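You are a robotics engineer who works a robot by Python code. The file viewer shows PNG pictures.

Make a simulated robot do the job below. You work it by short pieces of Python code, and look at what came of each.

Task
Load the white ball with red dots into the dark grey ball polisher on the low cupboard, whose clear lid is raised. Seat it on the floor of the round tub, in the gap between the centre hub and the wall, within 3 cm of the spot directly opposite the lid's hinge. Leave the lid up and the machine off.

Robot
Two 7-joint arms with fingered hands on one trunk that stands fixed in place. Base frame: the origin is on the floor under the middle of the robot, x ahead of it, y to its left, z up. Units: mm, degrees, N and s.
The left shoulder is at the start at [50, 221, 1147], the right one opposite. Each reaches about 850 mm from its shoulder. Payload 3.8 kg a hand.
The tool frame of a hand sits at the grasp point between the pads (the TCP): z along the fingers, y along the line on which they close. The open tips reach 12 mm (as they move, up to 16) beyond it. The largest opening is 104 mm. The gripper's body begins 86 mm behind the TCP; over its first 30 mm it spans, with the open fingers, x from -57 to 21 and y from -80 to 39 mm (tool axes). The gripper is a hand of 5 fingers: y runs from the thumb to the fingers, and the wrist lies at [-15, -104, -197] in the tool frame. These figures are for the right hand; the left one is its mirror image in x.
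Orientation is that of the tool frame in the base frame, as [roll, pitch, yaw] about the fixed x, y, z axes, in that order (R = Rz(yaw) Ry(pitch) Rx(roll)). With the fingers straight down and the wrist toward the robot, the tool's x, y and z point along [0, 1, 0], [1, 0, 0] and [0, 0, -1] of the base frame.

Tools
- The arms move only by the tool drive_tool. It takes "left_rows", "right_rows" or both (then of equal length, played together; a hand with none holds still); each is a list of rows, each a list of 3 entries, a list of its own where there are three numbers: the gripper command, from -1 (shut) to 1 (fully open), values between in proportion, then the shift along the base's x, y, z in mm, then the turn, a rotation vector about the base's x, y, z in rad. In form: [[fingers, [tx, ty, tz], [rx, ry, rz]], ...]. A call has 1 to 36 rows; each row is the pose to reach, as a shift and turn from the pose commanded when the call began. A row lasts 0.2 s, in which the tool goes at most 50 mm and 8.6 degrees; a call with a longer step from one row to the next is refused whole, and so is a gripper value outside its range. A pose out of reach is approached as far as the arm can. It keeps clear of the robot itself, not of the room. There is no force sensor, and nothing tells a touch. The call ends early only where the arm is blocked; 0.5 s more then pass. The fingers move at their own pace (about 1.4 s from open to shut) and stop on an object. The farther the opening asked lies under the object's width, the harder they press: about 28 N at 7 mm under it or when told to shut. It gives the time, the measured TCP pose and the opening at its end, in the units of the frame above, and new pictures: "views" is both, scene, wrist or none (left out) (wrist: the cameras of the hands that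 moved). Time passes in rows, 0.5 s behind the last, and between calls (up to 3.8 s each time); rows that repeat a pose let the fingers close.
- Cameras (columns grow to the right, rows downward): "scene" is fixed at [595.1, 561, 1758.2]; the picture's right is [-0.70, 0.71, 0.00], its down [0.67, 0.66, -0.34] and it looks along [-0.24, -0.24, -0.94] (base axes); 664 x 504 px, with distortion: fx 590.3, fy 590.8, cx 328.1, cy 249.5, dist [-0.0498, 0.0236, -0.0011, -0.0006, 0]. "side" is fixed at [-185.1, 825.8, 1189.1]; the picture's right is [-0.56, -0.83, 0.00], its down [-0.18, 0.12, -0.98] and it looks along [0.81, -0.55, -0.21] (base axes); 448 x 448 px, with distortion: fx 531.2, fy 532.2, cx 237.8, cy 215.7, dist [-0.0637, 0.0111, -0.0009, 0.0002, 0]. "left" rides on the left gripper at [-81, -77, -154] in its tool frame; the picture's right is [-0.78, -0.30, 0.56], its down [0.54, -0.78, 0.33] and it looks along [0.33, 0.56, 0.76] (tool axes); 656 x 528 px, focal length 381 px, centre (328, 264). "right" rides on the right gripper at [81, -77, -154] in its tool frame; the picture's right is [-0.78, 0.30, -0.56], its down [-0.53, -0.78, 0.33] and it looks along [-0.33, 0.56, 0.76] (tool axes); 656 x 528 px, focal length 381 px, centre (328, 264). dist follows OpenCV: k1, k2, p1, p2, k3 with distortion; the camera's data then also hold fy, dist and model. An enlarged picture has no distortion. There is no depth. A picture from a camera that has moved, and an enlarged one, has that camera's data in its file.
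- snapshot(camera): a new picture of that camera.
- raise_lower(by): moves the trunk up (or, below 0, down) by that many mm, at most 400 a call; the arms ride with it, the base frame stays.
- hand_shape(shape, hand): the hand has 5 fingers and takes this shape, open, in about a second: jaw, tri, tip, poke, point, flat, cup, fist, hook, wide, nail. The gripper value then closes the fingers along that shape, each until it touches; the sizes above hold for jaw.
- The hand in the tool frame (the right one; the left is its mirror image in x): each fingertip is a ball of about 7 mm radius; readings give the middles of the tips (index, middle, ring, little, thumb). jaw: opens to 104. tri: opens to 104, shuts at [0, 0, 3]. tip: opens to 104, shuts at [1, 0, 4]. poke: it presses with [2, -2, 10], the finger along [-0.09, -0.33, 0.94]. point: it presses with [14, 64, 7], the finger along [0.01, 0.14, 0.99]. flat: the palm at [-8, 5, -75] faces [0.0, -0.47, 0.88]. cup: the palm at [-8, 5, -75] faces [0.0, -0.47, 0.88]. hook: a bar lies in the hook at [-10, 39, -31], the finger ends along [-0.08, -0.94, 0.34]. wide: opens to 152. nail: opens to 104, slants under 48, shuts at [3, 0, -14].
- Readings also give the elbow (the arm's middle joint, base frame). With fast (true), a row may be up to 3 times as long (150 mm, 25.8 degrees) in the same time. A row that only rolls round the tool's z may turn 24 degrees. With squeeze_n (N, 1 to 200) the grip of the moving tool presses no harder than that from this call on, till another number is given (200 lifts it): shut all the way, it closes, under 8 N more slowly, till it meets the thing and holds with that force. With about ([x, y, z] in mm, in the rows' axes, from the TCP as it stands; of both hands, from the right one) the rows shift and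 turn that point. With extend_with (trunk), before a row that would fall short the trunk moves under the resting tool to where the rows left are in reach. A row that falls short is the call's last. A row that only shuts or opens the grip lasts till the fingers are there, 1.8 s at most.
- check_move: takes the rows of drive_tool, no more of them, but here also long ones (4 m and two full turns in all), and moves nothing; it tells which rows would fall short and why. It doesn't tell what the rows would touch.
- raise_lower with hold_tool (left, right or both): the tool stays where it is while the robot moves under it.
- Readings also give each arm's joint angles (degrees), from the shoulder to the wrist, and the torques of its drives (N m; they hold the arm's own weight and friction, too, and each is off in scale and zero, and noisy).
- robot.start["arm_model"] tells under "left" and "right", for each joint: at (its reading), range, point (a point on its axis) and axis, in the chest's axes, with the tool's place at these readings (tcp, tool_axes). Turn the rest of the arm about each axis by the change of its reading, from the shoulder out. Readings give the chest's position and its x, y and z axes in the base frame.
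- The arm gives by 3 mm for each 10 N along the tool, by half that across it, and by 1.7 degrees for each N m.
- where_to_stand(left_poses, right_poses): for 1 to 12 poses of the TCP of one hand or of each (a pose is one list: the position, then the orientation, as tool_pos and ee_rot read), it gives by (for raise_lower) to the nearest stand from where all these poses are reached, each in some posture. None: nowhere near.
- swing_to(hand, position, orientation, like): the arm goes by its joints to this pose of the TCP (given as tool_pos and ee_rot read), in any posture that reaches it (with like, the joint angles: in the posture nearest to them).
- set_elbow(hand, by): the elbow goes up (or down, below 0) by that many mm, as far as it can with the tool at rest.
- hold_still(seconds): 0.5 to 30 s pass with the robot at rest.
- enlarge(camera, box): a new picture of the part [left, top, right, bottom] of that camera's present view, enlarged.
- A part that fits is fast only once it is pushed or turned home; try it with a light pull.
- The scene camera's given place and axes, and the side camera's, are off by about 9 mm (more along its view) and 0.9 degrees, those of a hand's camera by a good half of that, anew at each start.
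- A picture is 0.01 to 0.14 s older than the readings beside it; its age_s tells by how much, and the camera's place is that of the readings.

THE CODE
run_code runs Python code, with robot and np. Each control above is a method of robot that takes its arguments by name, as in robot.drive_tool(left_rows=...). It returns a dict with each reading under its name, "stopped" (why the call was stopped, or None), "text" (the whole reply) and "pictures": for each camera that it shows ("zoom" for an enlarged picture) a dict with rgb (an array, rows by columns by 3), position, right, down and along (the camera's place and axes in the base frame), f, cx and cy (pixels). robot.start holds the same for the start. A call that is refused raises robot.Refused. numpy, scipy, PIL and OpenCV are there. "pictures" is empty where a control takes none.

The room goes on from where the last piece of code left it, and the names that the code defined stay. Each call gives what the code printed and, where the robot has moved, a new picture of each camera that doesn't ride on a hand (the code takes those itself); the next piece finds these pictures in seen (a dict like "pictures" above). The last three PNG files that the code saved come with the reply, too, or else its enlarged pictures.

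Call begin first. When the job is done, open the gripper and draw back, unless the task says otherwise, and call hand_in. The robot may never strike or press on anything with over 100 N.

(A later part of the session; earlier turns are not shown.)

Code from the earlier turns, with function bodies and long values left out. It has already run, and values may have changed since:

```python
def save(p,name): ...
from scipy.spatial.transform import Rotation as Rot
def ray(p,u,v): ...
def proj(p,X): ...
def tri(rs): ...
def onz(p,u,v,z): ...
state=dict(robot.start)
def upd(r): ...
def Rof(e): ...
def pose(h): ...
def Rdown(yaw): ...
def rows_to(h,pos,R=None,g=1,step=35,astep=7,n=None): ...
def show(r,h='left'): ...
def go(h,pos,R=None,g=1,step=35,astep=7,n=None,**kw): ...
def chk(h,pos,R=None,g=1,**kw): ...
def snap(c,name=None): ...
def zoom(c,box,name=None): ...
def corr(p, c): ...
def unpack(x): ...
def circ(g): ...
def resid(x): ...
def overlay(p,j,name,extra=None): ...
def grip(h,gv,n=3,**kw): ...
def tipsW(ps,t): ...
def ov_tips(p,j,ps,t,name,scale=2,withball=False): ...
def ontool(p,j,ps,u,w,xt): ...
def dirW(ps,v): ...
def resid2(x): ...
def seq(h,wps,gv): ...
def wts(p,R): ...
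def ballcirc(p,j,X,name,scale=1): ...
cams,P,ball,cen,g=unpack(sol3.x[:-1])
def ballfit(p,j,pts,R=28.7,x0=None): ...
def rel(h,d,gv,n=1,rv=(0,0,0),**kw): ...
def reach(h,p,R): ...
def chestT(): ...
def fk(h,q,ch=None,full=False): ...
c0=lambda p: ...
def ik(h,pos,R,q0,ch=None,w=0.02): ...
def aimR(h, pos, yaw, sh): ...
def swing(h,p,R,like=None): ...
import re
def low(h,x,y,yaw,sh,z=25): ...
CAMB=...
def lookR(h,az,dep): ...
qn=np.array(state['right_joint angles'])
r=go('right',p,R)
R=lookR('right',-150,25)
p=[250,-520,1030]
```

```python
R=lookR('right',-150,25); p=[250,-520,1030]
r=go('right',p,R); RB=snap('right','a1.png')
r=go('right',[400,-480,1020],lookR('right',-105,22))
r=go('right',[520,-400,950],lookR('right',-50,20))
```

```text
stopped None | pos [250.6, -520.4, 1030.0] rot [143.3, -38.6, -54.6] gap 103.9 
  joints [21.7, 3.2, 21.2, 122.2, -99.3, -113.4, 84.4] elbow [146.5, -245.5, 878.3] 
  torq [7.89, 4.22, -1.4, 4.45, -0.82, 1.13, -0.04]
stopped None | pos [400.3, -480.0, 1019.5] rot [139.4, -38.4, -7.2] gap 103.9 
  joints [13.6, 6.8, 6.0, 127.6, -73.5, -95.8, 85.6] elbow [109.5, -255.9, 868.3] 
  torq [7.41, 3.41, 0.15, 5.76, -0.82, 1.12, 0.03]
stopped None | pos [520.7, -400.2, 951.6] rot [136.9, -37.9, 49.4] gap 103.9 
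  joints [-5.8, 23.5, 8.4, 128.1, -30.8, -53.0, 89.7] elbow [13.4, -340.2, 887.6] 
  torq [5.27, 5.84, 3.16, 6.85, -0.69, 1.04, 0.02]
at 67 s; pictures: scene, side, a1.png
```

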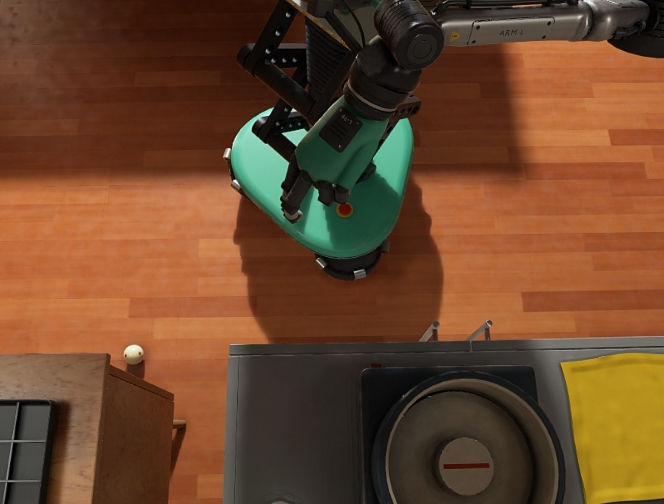

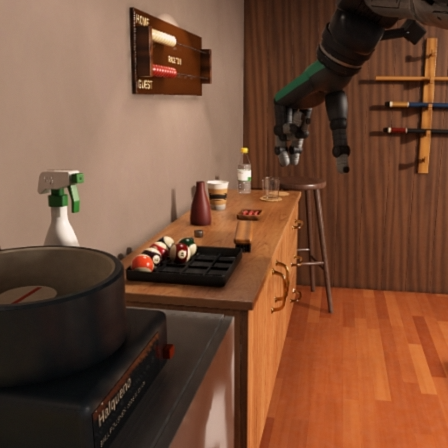

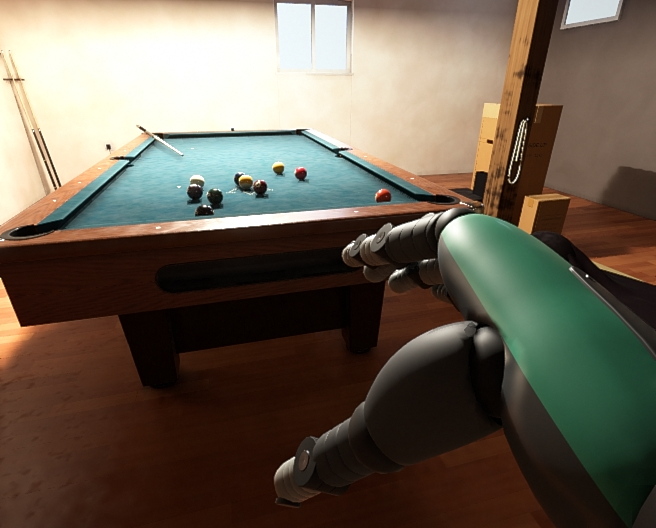

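```python
r=go('right',[450,-250,950],Rdown(0))
r=go('left',[470,400,1100],Rdown(10),g=1)
r=upd(robot.hand_shape(shape='jaw',hand='left'))
def sideR(h,az,pitch=0,roll=0):
    # tool z at azimuth az, pitched down by pitch; little finger down
    z=np.array([1,0,0.]); x=np.array([0,0,-1. if h=='left' else 1.]); y=np.cross(z,x)
    return Rot.from_euler('z',az,degrees=True)*Rot.from_euler('y',pitch,degrees=True)*Rot.from_euler('x',roll,degrees=True)*Rot.from_matrix(np.stack([x,y,z],1))
ql=np.array(state['left_joint angles'])
for p,R in [([560,450,1000],sideR('left',10,10)),([728,582,930],sideR('left',10,10))]:
    q,e1,e2=ik('left',np.array(p,float),R,np.array([10,40,0,90,0,0,0.])); print(q,e1,e2,fk('left',q,full=True)[2][[3,5]])
    chk('left',p,R)
B1=snap('left','b1.png')
```

```text
stopped None | pos [449.3, -250.8, 949.5] rot [179.7, 0.2, 90.1] gap 103.9 
  joints [25.4, 60.2, -12.5, 133.9, 46.5, -87.8, 42.7] elbow [120.0, -471.1, 1016.5] 
  torq [8.09, 7.22, 6.24, 2.51, -0.49, 0.88, 0.11]
stopped None | pos [469.9, 400.8, 1101.4] rot [-179.9, 0.4, 100.3] gap 97.2 
  joints [54.9, 84.8, -20.0, 113.5, 76.3, -86.2, 34.3] elbow [96.4, 511.2, 1148.9] 
  torq [10.01, 9.25, 7.21, -0.54, -0.78, 0.8, 0.08]
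[ 21.46 -20.    28.47 117.56 -41.46 -36.76  96.57] 0.014533715796298976 0.01517120170663836 [[ 140.65  133.63  889.34]
 [ 384.27  312.93 1019.44]]
every row is in reach
left fingertips at the last pose, as now bent (base frame): [[554.0, 508.0, 1004.0], [552.0, 508.0, 987.0], [547.0, 502.0, 971.0], [530.0, 494.0, 958.0], [572.0, 391.0, 999.0]]
[67.47 -2.53 72.89 49.46 18.41  2.67  8.58] 0.008320139154823493 0.012965488378751201 [[ 306.53  235.59 1014.42]
 [ 552.31  444.89  949.44]]
every row is in reach
left fingertips at the last pose, as now bent (base frame): [[722.0, 640.0, 934.0], [720.0, 640.0, 917.0], [715.0, 634.0, 901.0], [698.0, 626.0, 888.0], [740.0, 523.0, 929.0]]
at 73 s; pictures: scene, side, b1.png
```

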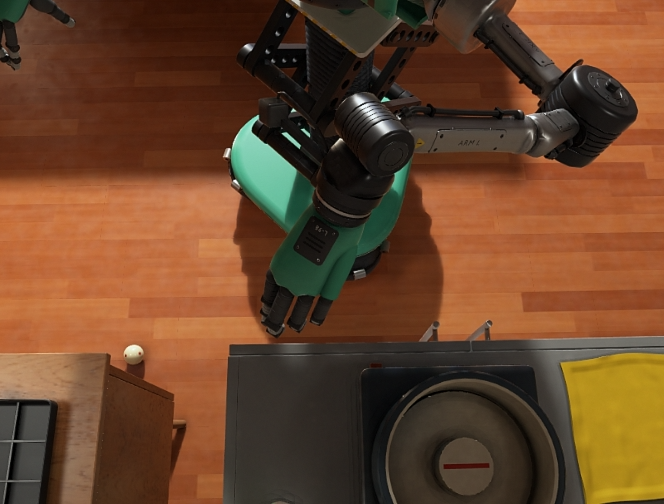

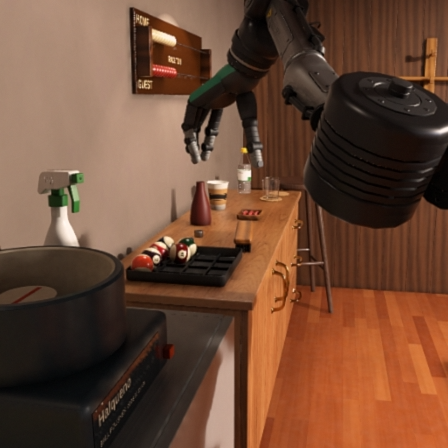

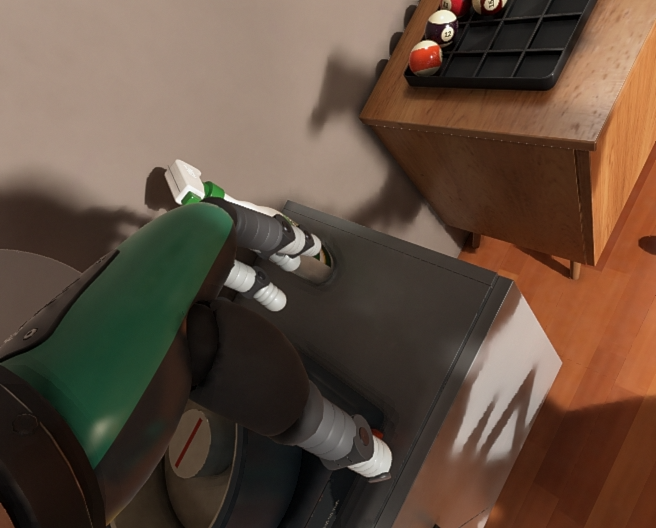

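```python
CAMP={'left':np.array([-81,-77,-154.]),'right':np.array([81,-77,-154.])}
def campose(h,c,az,dep):
    R=lookR(h,az,dep); return np.array(c,float)-R.apply(CAMP[h]),R
p,R=campose('left',[440,380,1130],55,35); print(p); 
q,e1,e2=ik('left',p,R,np.array(state['left_joint angles'])); print(q,e1,e2,fk('left',q,full=True)[2][[3,5]])
r=chk('left',p,R)
```

```text
[516.32 489.02 994.  ]
[ 46.85  99.59 -54.28 124.24  14.66 -62.01 140.3 ] 0.01676584289062503 0.013873871596423393 [[  46.6   512.25 1184.65]
 [ 339.13  393.27 1091.39]]
every row is in reach
left fingertips at the last pose, as now bent (base frame): [[539.0, 539.0, 1013.0], [529.0, 547.0, 1001.0], [514.0, 549.0, 991.0], [491.0, 551.0, 991.0], [501.0, 434.0, 973.0]]
at 73 s; pictures: scene, side
```

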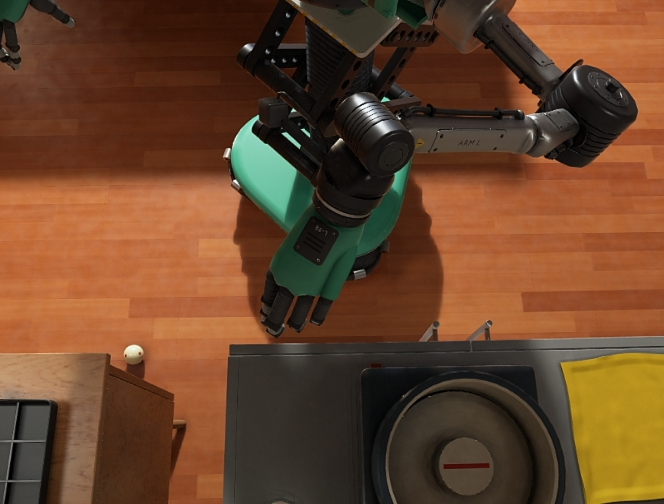

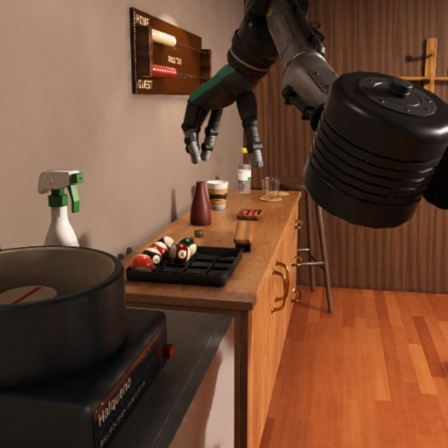

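```python
p,R=campose('left',[460,350,1160],62,35)
r=go('left',p,R)
B1=snap('left','b1.png')
ZB0=zoom('side',[15,160,115,260],'zb0.png')
ZBS=zoom('scene',[240,454,320,504])
```

```text
stopped None | pos [522.5, 467.6, 1023.8] rot [156.3, 39.3, 155.0] gap 103.8 
  joints [45.2, 91.4, -43.6, 125.8, 18.9, -79.0, 134.8] elbow [72.9, 514.7, 1155.1] 
  torq [9.98, 9.62, 8.03, -0.18, -1.67, -0.04, -0.08]
at 75 s; pictures: scene, side, b1.png, zb0.png
```

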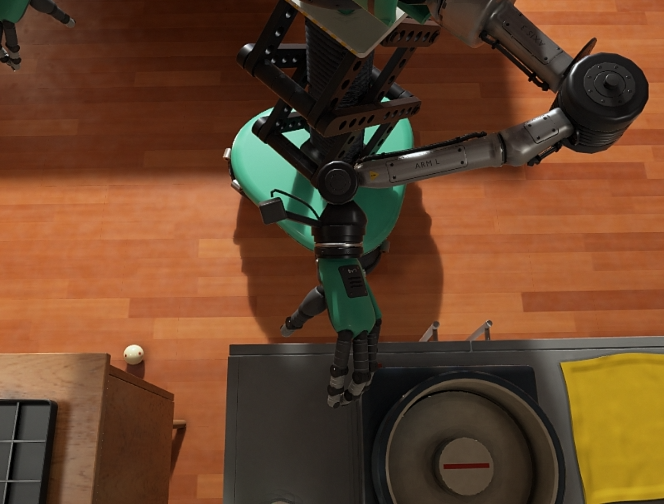

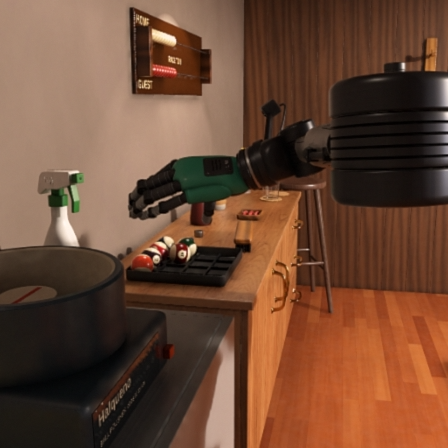

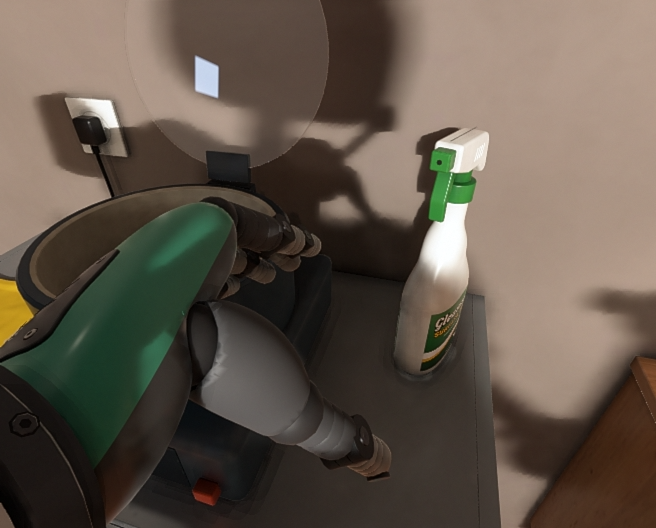

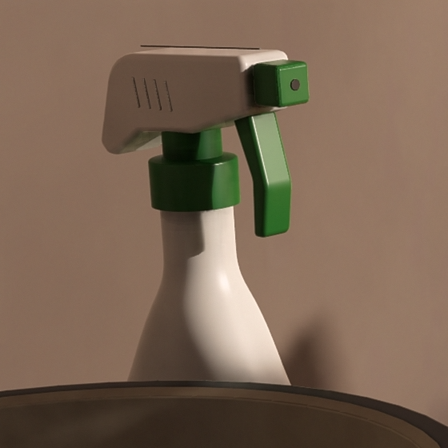

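```python
ZB1=zoom('left',[330,115,560,395],'zb1.png')
p,R=campose('left',[640,250,1130],98,35); print(p)
q,e1,e2=ik('left',p,R,np.array(state['left_joint angles'])); print(q,e1,e2,fk('left',q,full=True)[2][[3,5]])
r=chk('left',p,R)
```

```text
[621.46 381.78 994.  ]
[  53.05   18.04  -26.18   80.35  -40.8  -112.    113.85] 0.01813654333745383 0.013316116722530469 [[ 268.44  298.45  974.94]
 [ 557.12  190.91 1091.32]]
every row is in reach
left fingertips at the last pose, as now bent (base frame): [[604.0, 433.0, 1013.0], [591.0, 432.0, 1002.0], [576.0, 428.0, 994.0], [559.0, 413.0, 996.0], [648.0, 331.0, 972.0]]
at 75 s; pictures: scene, side, zb1.png
```

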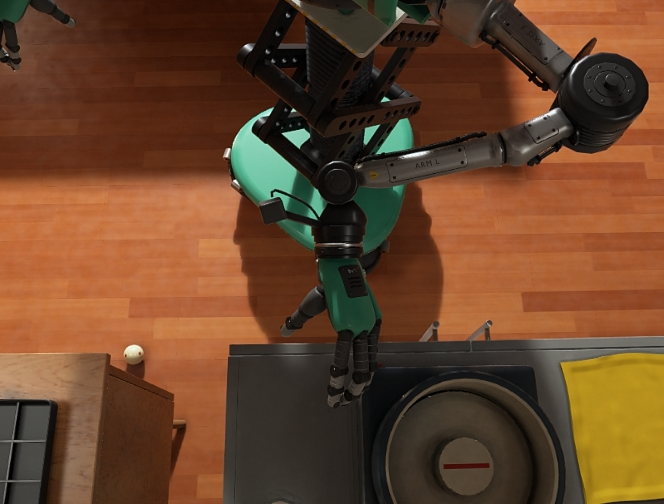

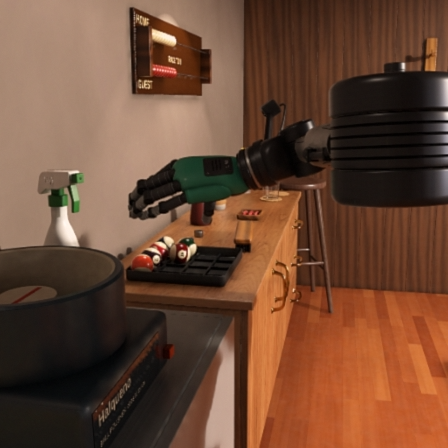

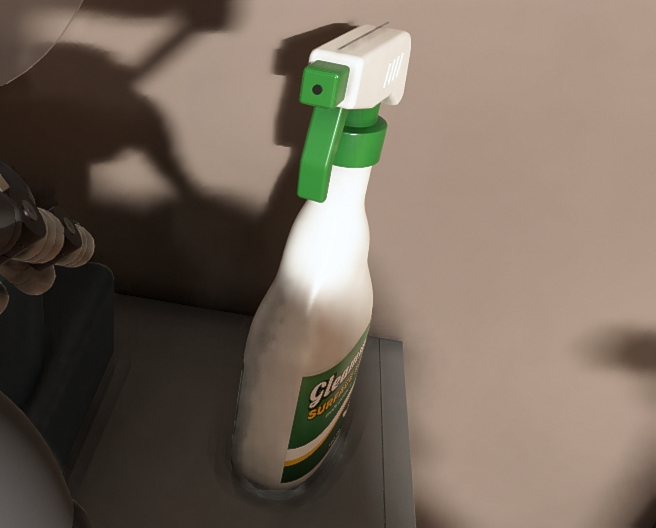

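```python
p,R=campose('left',[630,270,1130],92,35)
r=go('left',p,R)
B2=snap('left','b2.png')
u=proj(c0(B2),[[728,582,1075],[728,582,780]]); print(u)
cx_=u[:,0].mean(); ZB2=zoom('left',[int(max(0,cx_-130)),int(max(0,u[0,1]-20)),int(min(656,cx_+130)),int(min(528,u[1,1]+25))],'zb2.png')
```

```text
stopped None | pos [625.5, 403.2, 993.8] rot [155.8, 39.2, -175.5] gap 103.8 
  joints [64.6, 38.8, -52.3, 85.5, -8.0, -113.4, 129.0] elbow [261.2, 387.7, 1039.2] 
  torq [18.22, 3.81, 6.36, 3.8, -1.43, 0.25, -0.01]
[[468.46  92.08]
 [415.75 354.79]]
at 77 s; pictures: scene, side, b2.png, zb2.png
```

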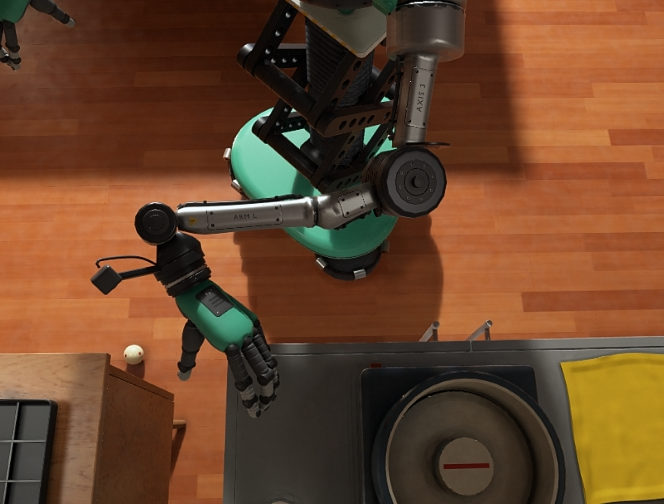

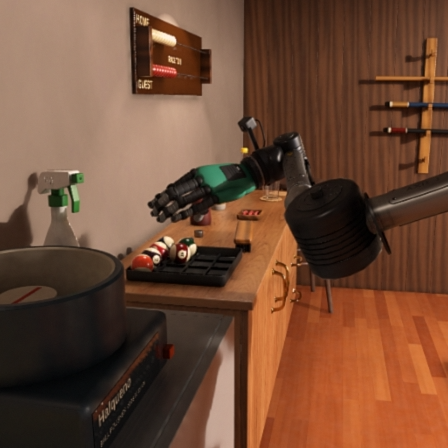

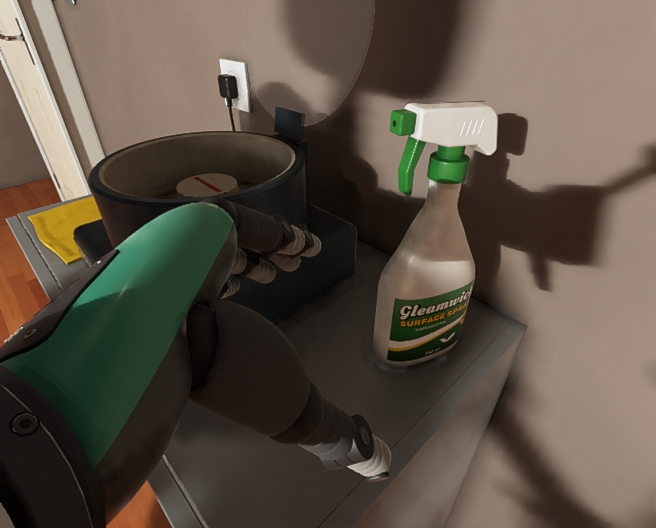

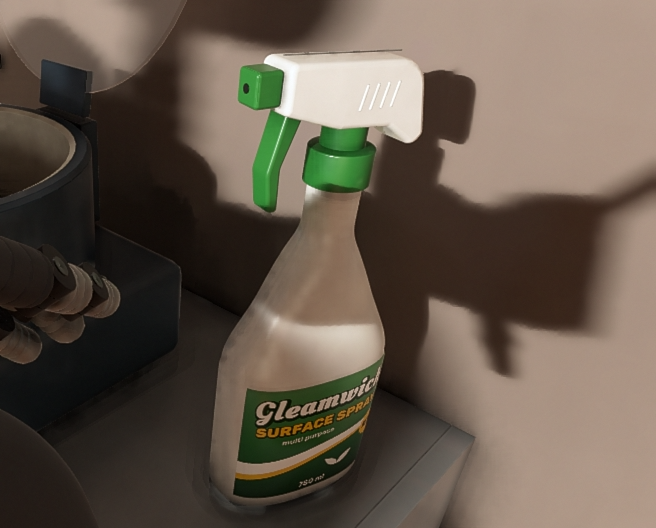

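```python
cD=lambda p:corr(p,cams[2]); cS=lambda p:corr(p,cams[1])
noz=tri([ray(c0(ZB1),317,89.5),ray(c0(ZB2),246,88),ray(cD(ZB0),294.5,85)]); print('nozzle',noz)
sf=tri([ray(c0(ZB1),339,48),ray(c0(ZB2),285,52),ray(cD(ZB0),259,48)]); sb=tri([ray(c0(ZB1),388,23),ray(c0(ZB2),402,50),ray(cD(ZB0),141,46)]); print('seam',sf,sb)
print('trig',tri([ray(c0(ZB1),311,198),ray(c0(ZB2),265,209),ray(cD(ZB0),272,234)]))
col=tri([ray(c0(ZB1),358,145),ray(c0(ZB2),339,166),ray(cD(ZB0),195,183)]); print('collar',col)
fd=sf[0]-sb[0]; print('nozzle az',np.degrees(np.arctan2(fd[1],fd[0])))
az=np.arctan2(fd[1],fd[0]); bF=np.array([np.cos(az),np.sin(az),0]); bN=np.cross([0,0,1],bF)  # bN: to the nozzle's left = robot's right
print(bF,bN)
def onplane(q,u,v,X0,n):
    o,d=ray(q,u,v); return o+d*((X0-o)@n)/(d@n)
O=np.r_[col[0][:2],795.]
def bc(X): X=X-O; return np.round([X@bF,X@bN,X[2]],1)
for nm,uv,off in [('head front top',(283,57),13),('head front bot',(283,113),13),('head rear top',(420,66),13),('tail',(418,141),13),('head mid bot',(345,127),13),('label L top',(245,391),22),('label L bot',(235,497),22),('label mid top',(330,378),29),('label mid bot',(305,491),29),('shoulder',(330,326),27),('neckL',(303,215),0),('neckR',(356,225),0)]:
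    print(nm,bc(onplane(c0(ZB2),*uv,O+bN*off,bN)))
print('head width',bc(onz(c0(ZB1),311,53,1060)),bc(onz(c0(ZB1),360,56,1060)),bc(onz(c0(ZB1),410,34,1060)))
print('base outline')
for q,pts in [(ZB1,[(233,465),(250,483),(280,490),(310,478),(335,450)]),(ZB2,[(211,482),(228,500),(260,505),(300,499),(340,481),(355,462)])]:
    print([bc(onz(c0(q),u,v,798))[:2] for u,v in pts])
```

```text
nozzle (array([ 669.56,  559.76, 1056.55]), [0.8, 0.9, 0.6])
seam (array([ 685.82,  567.33, 1069.42]), [0.9, 1.3, 0.8]) (array([ 745.96,  595.47, 1065.11]), [1.3, 1.4, 0.7])
trig (array([686.1 , 566.94, 997.24]), [1.0, 0.8, 0.6])
collar (array([ 725.08,  582.64, 1012.23]), [2.1, 1.6, 0.8])
nozzle az -154.93335150010773
[-0.91 -0.42  0.  ] [ 0.42 -0.91  0.  ]
head front top [ 53.3  13.  277.4]
head front bot [ 49.5  13.  254.3]
head rear top [-23.1  13.  267.2]
tail [-33.9  13.  231. ]
head mid bot [ 13.9  13.  243.9]
label L top [ 56.4  22.  108. ]
label L bot [53.  22.  21.1]
label mid top [  4.4  29.  105.4]
label mid bot [ 3.6 29.  11.3]
shoulder [ 10.7  27.  141.5]
neckL [ 18.6  -0.  195.5]
neckR [-18.6  -0.  182.8]
head width [ 28.1 -20.5 265. ] [ 18.7  -1.2 265. ] [-28.9   6.3 265. ]
base outline
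[array([ 45.8, -19.1]), array([52.2, -3.6]), array([45.9, 14. ]), array([25.9, 25.3]), array([-5.8, 29.2])]
[array([51.3, -8.4]), array([48.8,  9.5]), array([31.9, 21.5]), array([ 5.1, 27.8]), array([-28.9,  25.8]), array([-49.8,  16. ])]
at 77 s; pictures: none, as the robot has not moved
```

```python
BOT0=np.array([725.,583.,795.]); BAZ=25.0
r=go('left',[500,330,1020],sideR('left',20,30))
r=go('left',[400,300,900],Rof([-165,0,90]))
r=go('left',[380,280,700],Rof([-165,0,90]))
```

```text
stopped None | pos [499.7, 331.0, 1018.1] rot [-179.9, 59.9, -160.2] gap 103.8 
  joints [24.6, 21.4, -18.3, 128.2, -42.7, -112.4, 122.1] elbow [153.7, 318.2, 897.1] 
  torq [12.06, 2.22, 2.65, 5.01, -1.3, 0.65, -0.02]
stopped None | pos [400.2, 299.5, 899.5] rot [-165.0, 0.0, 90.1] gap 103.8 
  joints [10.2, 53.7, 2.9, 129.9, 51.5, -97.5, 29.8] elbow [86.9, 457.5, 982.0] 
  torq [8.98, 8.43, 6.14, 3.82, -0.39, 0.63, 0.02]
stopped None | pos [381.2, 278.0, 704.4] rot [-165.2, 0.1, 90.1] gap 103.8 
  joints [-5.8, 44.6, -10.4, 117.8, 28.9, -70.8, 27.9] elbow [28.1, 421.4, 939.7] 
  torq [7.72, 7.96, 5.31, 6.13, -0.24, 0.51, -0.01]
at 85 s; pictures: scene, side
```

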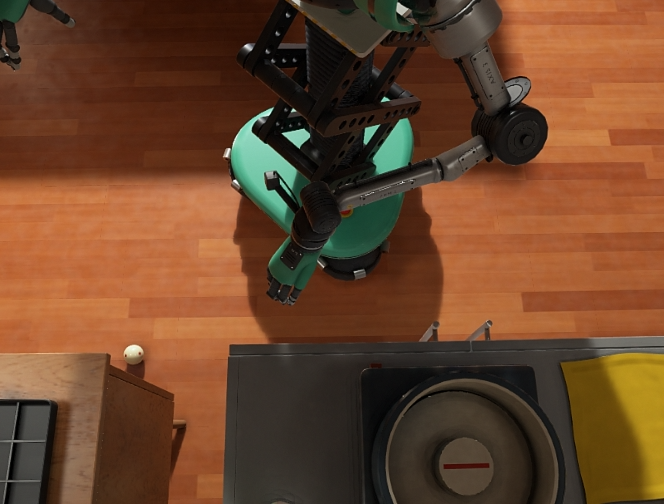

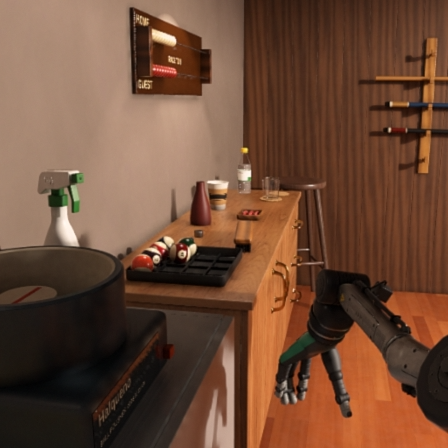

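```python
r=upd(robot.raise_lower(by=state['trunk travel left (down, up)'][0])); show(r); show(r,'right'); print(r['chest position'],r['trunk travel left (down, up)'])
shL=fk('left',state['left_joint angles'],full=True)[2][1]; print(shL)
p=np.array([340,280,200.]); r=go('left',p,aimR('left',p,20,shL),g=0.5)
shL=fk('left',state['left_joint angles'],full=True)[2][1]; print(shL)
for (x,y) in [(300,220),(280,280),(250,310),(220,340)]:
    for yaw in (-45,0,45,90):
        print(x,y,yaw,round(np.linalg.norm(np.array([x,y,25])-shL)),low('left',x,y,yaw,shL))
```

```text
stopped None | pos [380.5, 278.2, 472.1] rot [-165.2, 0.1, 90.1] gap 103.8 
  joints [-13.4, 43.5, 11.1, 141.5, 28.0, -72.5, 28.2] elbow [29.6, 425.2, 696.9] 
  torq [2.2, 5.91, 4.01, 6.28, -0.42, 0.5, 0.0]
stopped None | pos [453.7, -250.3, 607.4] rot [-167.0, -0.2, 89.9] gap 103.9 
  joints [23.3, 63.1, 1.7, 143.5, 50.8, -90.7, 45.2] elbow [164.4, -484.4, 734.8] 
  torq [5.46, 6.71, 4.98, 2.57, -0.51, 0.7, 0.03]
[119.3, 0.4, 889.3] [0.0, 456.0]
[153.54 221.4  869.21]
stopped None | pos [339.2, 279.4, 199.1] rot [-168.5, -3.1, 110.0] gap 76.8 
  joints [-2.5, 16.0, -7.5, 91.8, -13.4, -38.0, 45.2] elbow [23.8, 300.0, 619.9] 
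  torq [-0.3, 2.48, 2.02, 6.7, -0.62, 0.44, 0.1]
[152.97 220.7  870.05]
300 220 -45 858  row 2 (row 2: the arm is stretched; short by 12.0 mm and 0.0 degrees
300 220 0 858  row 2 (row 2: the arm is stretched; short by 18.0 mm and 0.0 degrees
300 220 45 858  row 2 (row 2: the arm is stretched; short by 15.0 mm and 0.0 degrees
300 220 90 858  row 2 (row 2: the arm is stretched; short by 12.0 mm and 0.0 degrees
280 280 -45 857  row 2 (row 2: the arm is stretched; short by 11.0 mm and 0.0 degrees
280 280 0 857  row 2 (row 2: the arm is stretched; short by 16.0 mm and 0.0 degrees
280 280 45 857  row 2 (row 2: the arm is stretched; short by 14.0 mm and 0.0 degrees
280 280 90 857  row 2 (row 2: the arm is stretched; short by 11.0 mm and 0.0 degrees
250 310 -45 855  row 2 (row 2: the arm is stretched; short by 10.0 mm and 0.0 degrees
250 310 0 855  row 2 (row 2: the arm is stretched; short by 15.0 mm and 0.0 degrees
250 310 45 855  row 2 (row 2: the arm is stretched; short by 10.0 mm and 0.0 degrees
250 310 90 855  row 2 (row 2: the arm is stretched; short by 10.0 mm and 0.0 degrees
220 340 -45 856  row 2 (row 2: the arm is stretched; short by 10.0 mm and 0.0 degrees
220 340 0 856  row 2 (row 2: the arm is stretched; short by 15.0 mm and 0.0 degrees
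220 340 45 856  row 2 (row 2: the arm is stretched; short by 10.0 mm and 0.0 degrees
220 340 90 856  row 2 (row 2: the arm is stretched; short by 10.0 mm and 0.0 degrees
at 91 s; pictures: scene, side
```

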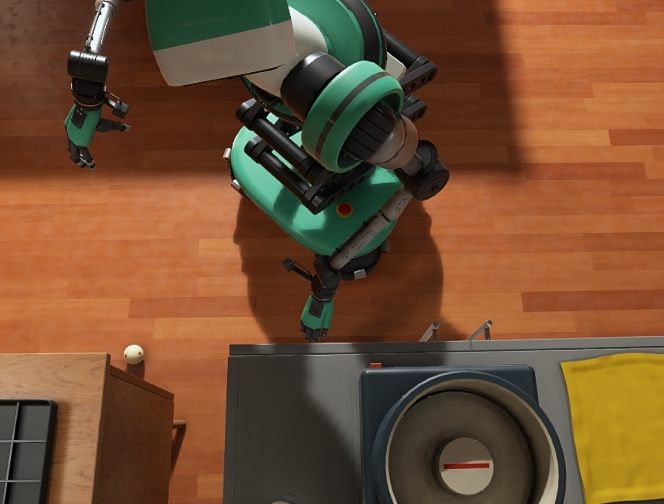

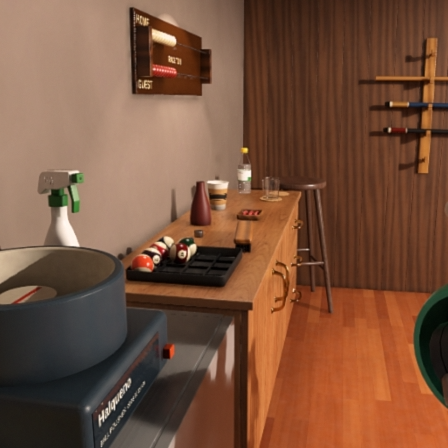

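```python
def low2(h,x,y,yaw,sh,z=22):
    p=np.array([x,y,z],float); R=aimR(h,p,yaw,sh)
    out=np.array([x-100,y-(200 if h=='left' else -200),0.]); out/=np.linalg.norm(out)
    t=robot.check_move(**{h+'_rows':seq(h,[(p+[0,0,130]+out*30,R),(p+[0,0,40],R),(p,R)],1)})['text'].split('\n')[0]
    m=re.search(r'short: (.*?) \(row \d: (.*?); short by ([\d.]+) mm',t)
    return (m.group(1),m.group(2)[-12:],m.group(3)) if m else t[:30]
for (x,y) in [(275,240),(265,270),(250,280),(235,300),(210,320),(180,335)]:
    print(x,y,round(np.linalg.norm(np.array([x,y,22])-shL)),[(yaw,low2('left',x,y,yaw,shL)) for yaw in (-45,20,60,90,130)])
```

```text
275 240 857 [(-45, ('row 3', 'is stretched', '11.0')), (20, ('row 3', 'is stretched', '15.0')), (60, ('row 3', 'is stretched', '11.0')), (90, ('row 3', 'is stretched', '11.0')), (130, ('row 3', 'is stretched', '8.0'))]
265 270 857 [(-45, ('row 3', 'is stretched', '11.0')), (20, ('row 3', 'is stretched', '15.0')), (60, ('row 3', 'is stretched', '11.0')), (90, ('row 3', 'is stretched', '11.0')), (130, ('row 3', 'is stretched', '8.0'))]
250 280 856 [(-45, ('row 3', 'is stretched', '10.0')), (20, ('row 3', 'is stretched', '15.0')), (60, ('row 3', 'is stretched', '9.0')), (90, ('row 3', 'is stretched', '9.0')), (130, ('row 3', 'is stretched', '7.0'))]
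235 300 856 [(-45, ('row 3', 'is stretched', '10.0')), (20, ('row 3', 'is stretched', '15.0')), (60, ('row 3', 'is stretched', '9.0')), (90, ('row 3', 'is stretched', '9.0')), (130, ('row 3', 'is stretched', '7.0'))]
210 320 856 [(-45, ('row 3', 'is stretched', '10.0')), (20, ('row 3', 'is stretched', '15.0')), (60, ('row 3', 'is stretched', '10.0')), (90, ('row 3', 'is stretched', '9.0')), (130, ('row 3', 'is stretched', '7.0'))]
180 335 856 [(-45, ('row 3', 'is stretched', '10.0')), (20, ('row 3', 'is stretched', '15.0')), (60, ('row 3', 'is stretched', '10.0')), (90, ('row 3', 'is stretched', '10.0')), (130, ('row 3', 'is stretched', '7.0'))]
at 91 s; pictures: scene, side
```

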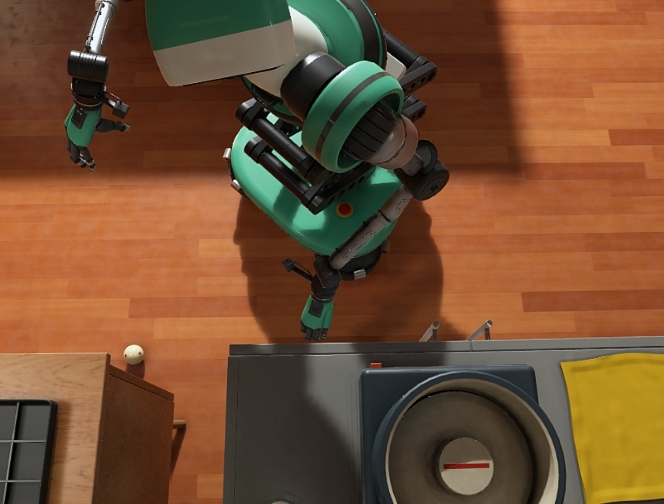

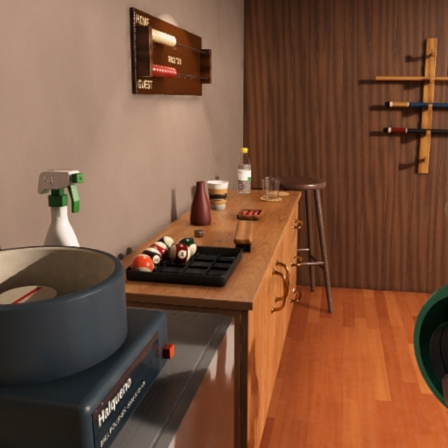

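```python
shR=fk('right',state['right_joint angles'],full=True)[2][1]
def camlook(h,c,tgt,roll=0,uv=(0,0)):
    # camera at c, target seen at image offset uv (px); roll about the view axis
    d=np.array(tgt,float)-c; az=np.degrees(np.arctan2(d[1],d[0])); dep=np.degrees(np.arctan2(-d[2],np.hypot(d[0],d[1])))
    R=lookR(h,az,dep); a=d/np.linalg.norm(d); R=Rot.from_rotvec(a*np.radians(roll))*R
    v=R.apply(CAMB[h]@np.array([uv[0]/381,uv[1]/381,1])); v/=np.linalg.norm(v); ax=np.cross(v,a)
    if np.linalg.norm(ax)>1e-6: R=Rot.from_rotvec(ax/np.linalg.norm(ax)*np.arccos(v@a))*R
    return np.array(c,float)-R.apply(CAMP[h]),R
for roll in (-40,0,40,80):
    p,R=camlook('right',np.array([430,-50,330.]),[275,270,30],roll,(-130,-90))
    q,e1,e2=ik('right',p,R,np.array([40,10,0,60,0,0,0.])); print(roll,p,q,round(e1,1),round(e2,1),fk('right',q,full=True)[2][[3,5]].ravel())
```

```text
-40 [464.37  91.97 208.06] [ 65.4  -11.13 -71.9   10.93 -67.13  52.26  45.33] 11.4 3.8 [ 320.31 -137.57  643.83  508.17  -43.35  390.18]
0 [448.41  44.92 166.12] [  58.63  -13.85   11.04   10.96   31.45  -53.38 -102.87] 25.5 8.6 [ 311.83 -157.02  631.65  490.25  -84.81  364.33]
40 [398.14   6.51 151.12] [ 55.13 -10.13  12.83  10.96  29.77 -53.5  -67.18] 23.1 8.3 [ 298.38 -176.55  618.92  461.69 -126.24  337.3 ]
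80 [337.08  -5.29 170.09] [ 51.68  -8.01  16.56  10.98  25.91 -59.15 -30.24] 7.7 3.0 [ 283.14 -189.08  608.82  429.45 -152.89  315.92]
at 91 s; pictures: none, as the robot has not moved
```

```python
def bestik(h,p,R,q0s):
    best=None
    for q0 in q0s:
        q,e1,e2=ik(h,p,R,np.array(q0,float))
        if best is None or e1+e2<best[1]+best[2]-0.2: best=(q,e1,e2)
    return best
for roll in (-40,0,40,80):
    p,R=camlook('right',np.array([440,-60,420.]),[275,270,30],roll,(-130,-90))
    q,e1,e2=bestik('right',p,R,[[40,10,0,60,0,0,0.],[40,20,-40,60,60,-60,0]]); print(roll,p,q,round(e1,1),round(e2,1),fk('right',q,full=True)[2][[3,5]].ravel())
    chk('right',p,R)
```

```text
-40 [479.01  69.53 286.19] [  47.82   -6.78  -25.11   53.14   47.87  -74.51 -109.62] 0.0 0.0 [ 263.19 -174.54  601.94  535.75  -45.45  469.45]
every row is in reach
right fingertips at the last pose, as now bent (base frame): [[445.0, 118.0, 290.0], [459.0, 127.0, 291.0], [473.0, 135.0, 296.0], [487.0, 137.0, 316.0], [507.0, 19.0, 277.0]]
0 [465.65  18.28 248.48] [ 51.48  -9.73  -9.34  38.66  37.77 -73.03 -83.59] 0.0 0.0 [ 281.81 -167.38  611.78  543.7   -91.93  426.76]
every row is in reach
right fingertips at the last pose, as now bent (base frame): [[460.0, 77.0, 249.0], [476.0, 77.0, 242.0], [493.0, 78.0, 239.0], [514.0, 74.0, 252.0], [462.0, -40.0, 246.0]]
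40 [416.58 -22.19 234.99] [ 44.42  -5.9   -6.21  44.51  35.68 -75.14 -48.04] 0.0 0.0 [ 250.07 -188.27  594.9   511.22 -139.69  400.09]
every row is in reach
right fingertips at the last pose, as now bent (base frame): [[437.0, 30.0, 219.0], [446.0, 22.0, 207.0], [459.0, 13.0, 199.0], [479.0, 1.0, 205.0], [387.0, -71.0, 252.0]]
80 [354.77 -32.94 252.05] [ 29.86  -2.53  -6.42  63.44  34.91 -81.24  -6.8 ] 0.0 0.0 [ 177.74 -205.26  577.86  453.5  -166.37  401.92]
every row is in reach
right fingertips at the last pose, as now bent (base frame): [[385.0, 0.0, 215.0], [384.0, -13.0, 204.0], [387.0, -28.0, 195.0], [400.0, -49.0, 197.0], [318.0, -58.0, 291.0]]
at 91 s; pictures: scene, side
```

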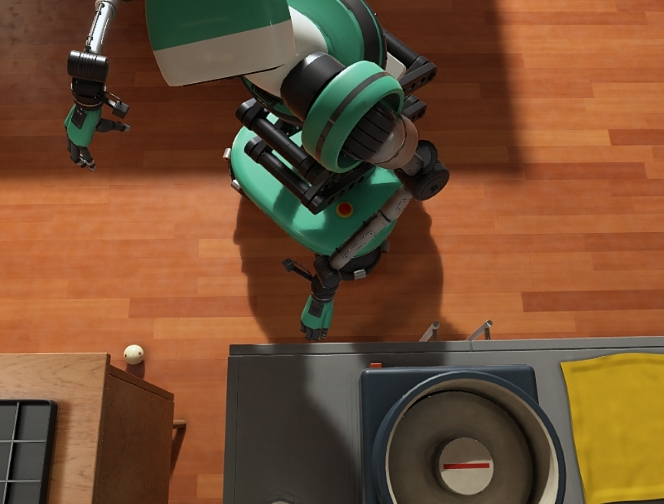

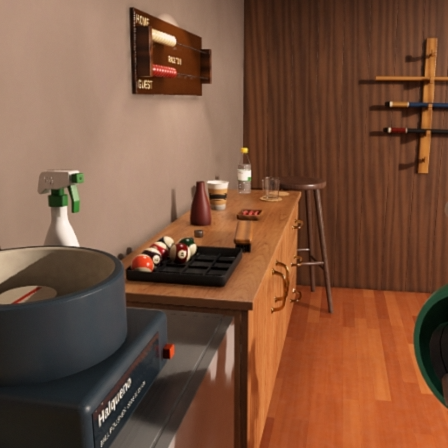

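```python
p,R=camlook('right',np.array([440,-60,420.]),[275,270,30],40,(-130,-90))
r=go('right',p,R)
pf=np.array([275,275,33.]); Rf=aimR('left',pf,70,shL); print(Rf.as_euler('xyz',degrees=True),Rf.apply([0,1,0]),Rf.apply([1,0,0]))
r=go('left',pf+[20,10,100],Rf,g=0.4)
r=go('left',pf+[0,0,50],Rf,g=0.4,step=20)
r=go('left',pf+[0,0,12],Rf,g=0.4,step=10)
print(r['left_fingertips'],tipsW(pose('left'),r['left_fingertips']))
R2=snap('right','r2.png'); L7=snap('left','l7.png')
```

```text
stopped None | pos [416.5, -23.0, 236.5] rot [-157.4, -38.4, 136.9] gap 103.9 
  joints [51.0, 8.4, -42.8, 44.5, 70.0, -64.4, -39.6] elbow [274.9, -246.6, 603.1] 
  torq [9.34, -1.09, 1.52, 5.19, 0.56, 0.01, 0.02]
[-158.72    2.42  157.76] [ 0.37  0.86 -0.36] [-0.92  0.38 -0.04]
stopped None | pos [296.4, 285.2, 132.9] rot [-158.4, 2.2, 157.9] gap 75.6 
  joints [3.8, 12.2, -6.3, 73.9, -10.6, -41.0, 87.7] elbow [49.8, 279.1, 601.3] 
  torq [0.31, 2.38, 1.6, 5.12, -0.4, 0.03, 0.01]
stopped None | pos [276.4, 277.0, 83.0] rot [-159.0, 2.4, 157.9] gap 75.6 
  joints [10.7, 12.7, -14.4, 56.8, -17.8, -31.8, 101.5] elbow [80.7, 276.9, 591.5] 
  torq [0.37, 2.21, 1.4, 3.63, -0.25, -0.05, -0.03]
stopped None | pos [271.4, 274.8, 45.4] rot [-158.9, 2.5, 157.5] gap 75.6 
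  joints [21.1, 8.0, -12.9, 34.7, -28.6, -21.2, 108.7] elbow [133.1, 253.9, 578.6] 
  torq [2.56, 1.62, 1.07, 2.51, -0.26, 0.06, 0.04]
[[-6.3, 44.1, 4.1], [10.8, 42.5, 3.6], [27.0, 44.3, 0.0], [42.9, 43.5, -13.5], [0.1, -43.5, 3.1]] [[293.19 308.71  25.99]
 [276.86 314.05  26.29]
 [262.94 323.04  28.29]
 [249.32 333.13  40.47]
 [254.84 236.53  58.15]]
at 98 s; pictures: scene, side, r2.png, l7.png
```

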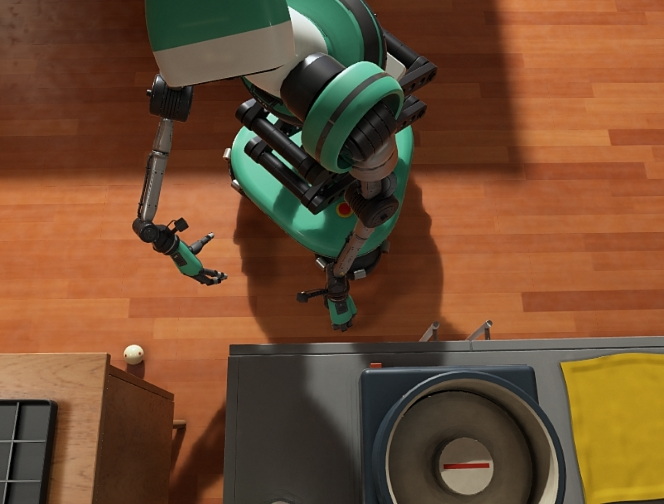

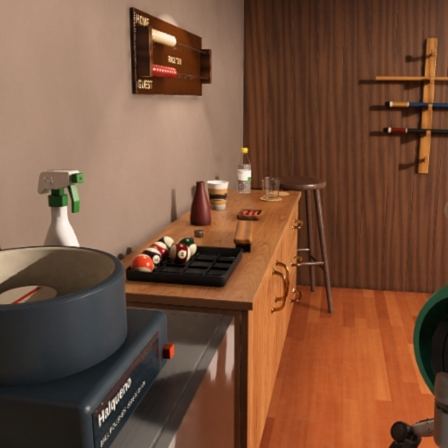

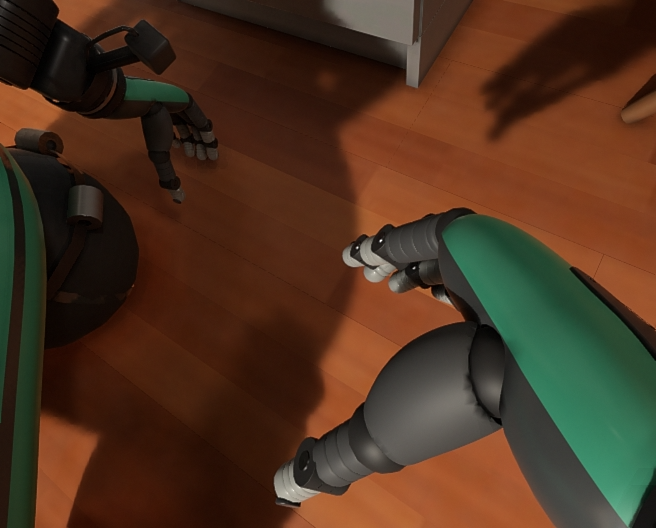

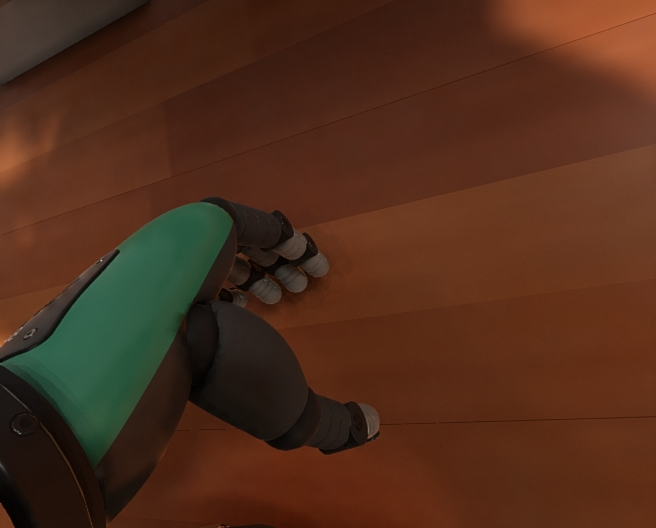

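```python
r=rel('left',[0,0,-14],0.4,n=4)
print(tipsW(pose('left'),r['left_fingertips']),r['chest position'])
R3=zoom('right',[60,60,280,260],'r3.png'); L8=zoom('left',[200,180,440,470],'l8.png'); S8=zoom('scene',[290,230,410,345],'s8.png')
```

```text
stopped None | pos [272.5, 272.8, 34.2] rot [-158.4, 2.3, 157.5] gap 75.6 
  joints [35.9, 8.2, -57.1, 10.6, -22.0, -14.3, 146.0] elbow [195.7, 238.8, 581.6] 
  torq [3.71, 1.64, 0.85, -0.39, -0.03, -0.3, -0.06]
[[294.17 306.57  14.42]
 [277.85 311.92  14.79]
 [263.94 320.93  16.82]
 [250.41 331.11  29.02]
 [256.01 234.62  47.32]] [118.0, 0.9, 890.2]
at 101 s; pictures: scene, side, r3.png, l8.png, s8.png
```

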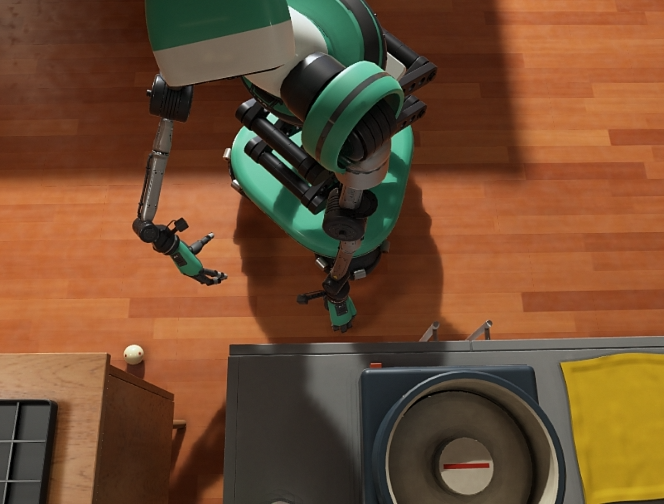

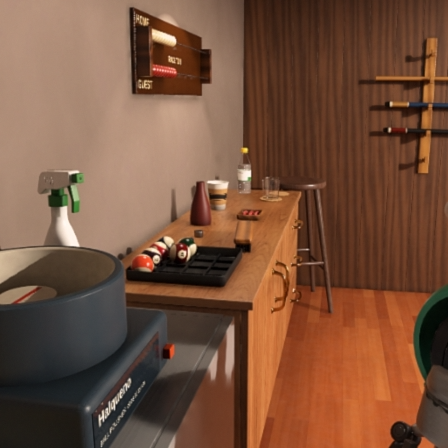

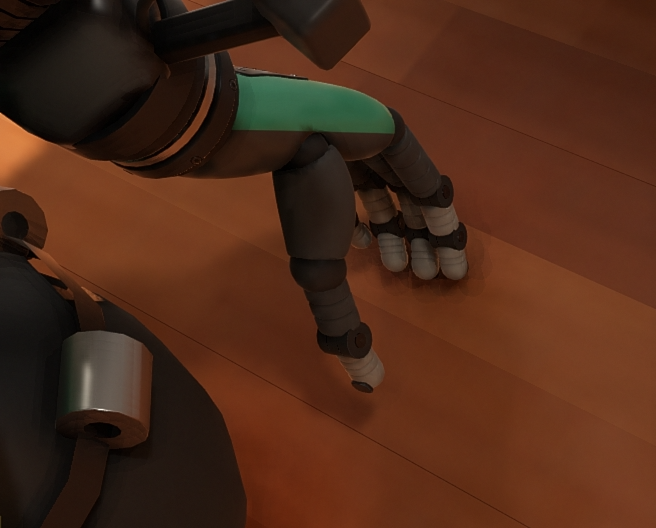

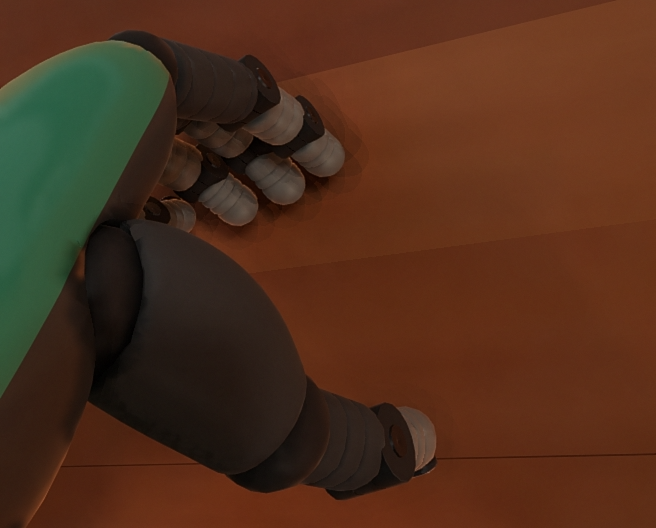

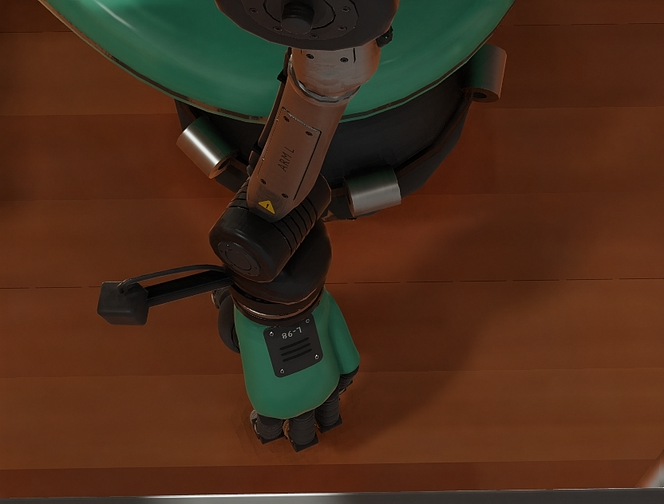

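```python
r=go('left',[290,285,100],Rf,g=0.8,step=20)
r=go('left',[380,280,450],Rof([-160,0,100]),g=1)
bfl=np.array([768,-52,28.6])
def rakeR(az,tilt): return Rot.from_euler('z',az,degrees=True)*Rot.from_euler('y',-tilt,degrees=True)*Rdown(0)
r=go('right',[480,-130,330],rakeR(15,20))
shR=fk('right',state['right_joint angles'],full=True)[2][1]; print(shR)
ur=(bfl-shR)[:2]; hd=np.linalg.norm(ur); ur/=hd; azr=np.degrees(np.arctan2(ur[1],ur[0])); print(hd,azr)
for d in (25,35):
  for (hh,zz) in [(hd+42,40),(hd+48,35),(hd+35,52),(hd+15,70)]:
    R=rakeR(azr,26); tip=np.r_[shR[:2]+ur*hh,zz]; p=tip-R.apply([-8,0,274-d])
    t=robot.check_move(right_rows=seq('right',[(p,R)],1))['text'].split('\n')[0]
    print(d,round(hh-hd),zz,p,round(np.linalg.norm(p+R.apply([-15,-104,-197])-shR)),t[:110])
Rb=snap('right','rb.png')
```

```text
stopped None | pos [275.3, 275.1, 36.0] rot [-158.6, 2.4, 157.6] gap 95.5 
  joints [38.3, 5.3, -61.4, 3.5, -23.6, -11.3, 151.9] elbow [204.7, 219.3, 581.6] 
  torq [4.31, 0.86, 0.72, -1.42, -0.07, -0.27, -0.05]
stopped None | pos [274.8, 275.3, 35.5] rot [-158.5, 2.2, 157.5] gap 97.9 
  joints [38.7, 4.5, -62.1, 1.9, -24.6, -10.6, 153.4] elbow [207.2, 215.2, 581.2] 
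  torq [4.46, 1.95, 0.53, -1.04, -0.07, -0.27, -0.03]
stopped None | pos [478.1, -128.9, 328.3] rot [159.9, 0.1, 104.7] gap 103.9 
  joints [-0.1, 9.9, -12.7, 104.2, -0.1, -15.0, 2.2] elbow [27.1, -263.9, 606.6] 
  torq [0.82, -0.61, -0.16, 7.45, -0.1, 1.21, 0.03]
[ 152.11 -220.4   870.23]
638.5018583392252 15.292238139333913
25 42 40 [701.11 -61.99 263.8 ] 616 every row is in reach
25 48 35 [706.9  -60.41 258.8 ] 623 every row is in reach
25 35 52 [694.36 -63.84 275.8 ] 602 every row is in reach
25 15 70 [675.07 -69.12 293.8 ] 575 every row is in reach
35 42 40 [705.34 -60.84 254.81] 625 right hand would fall short: row 1 (row 1: the arm is stretched; short by 4.0 mm and 0.0 degrees; no clear pos
35 48 35 [711.13 -59.26 249.81] 633 right hand would fall short: row 1 (row 1: the arm is stretched; short by 12.0 mm and 0.0 degrees; no clear po
35 35 52 [698.59 -62.68 266.81] 612 every row is in reach
35 15 70 [679.3  -67.96 284.81] 585 every row is in reach
at 108 s; pictures: scene, side, rb.png
```

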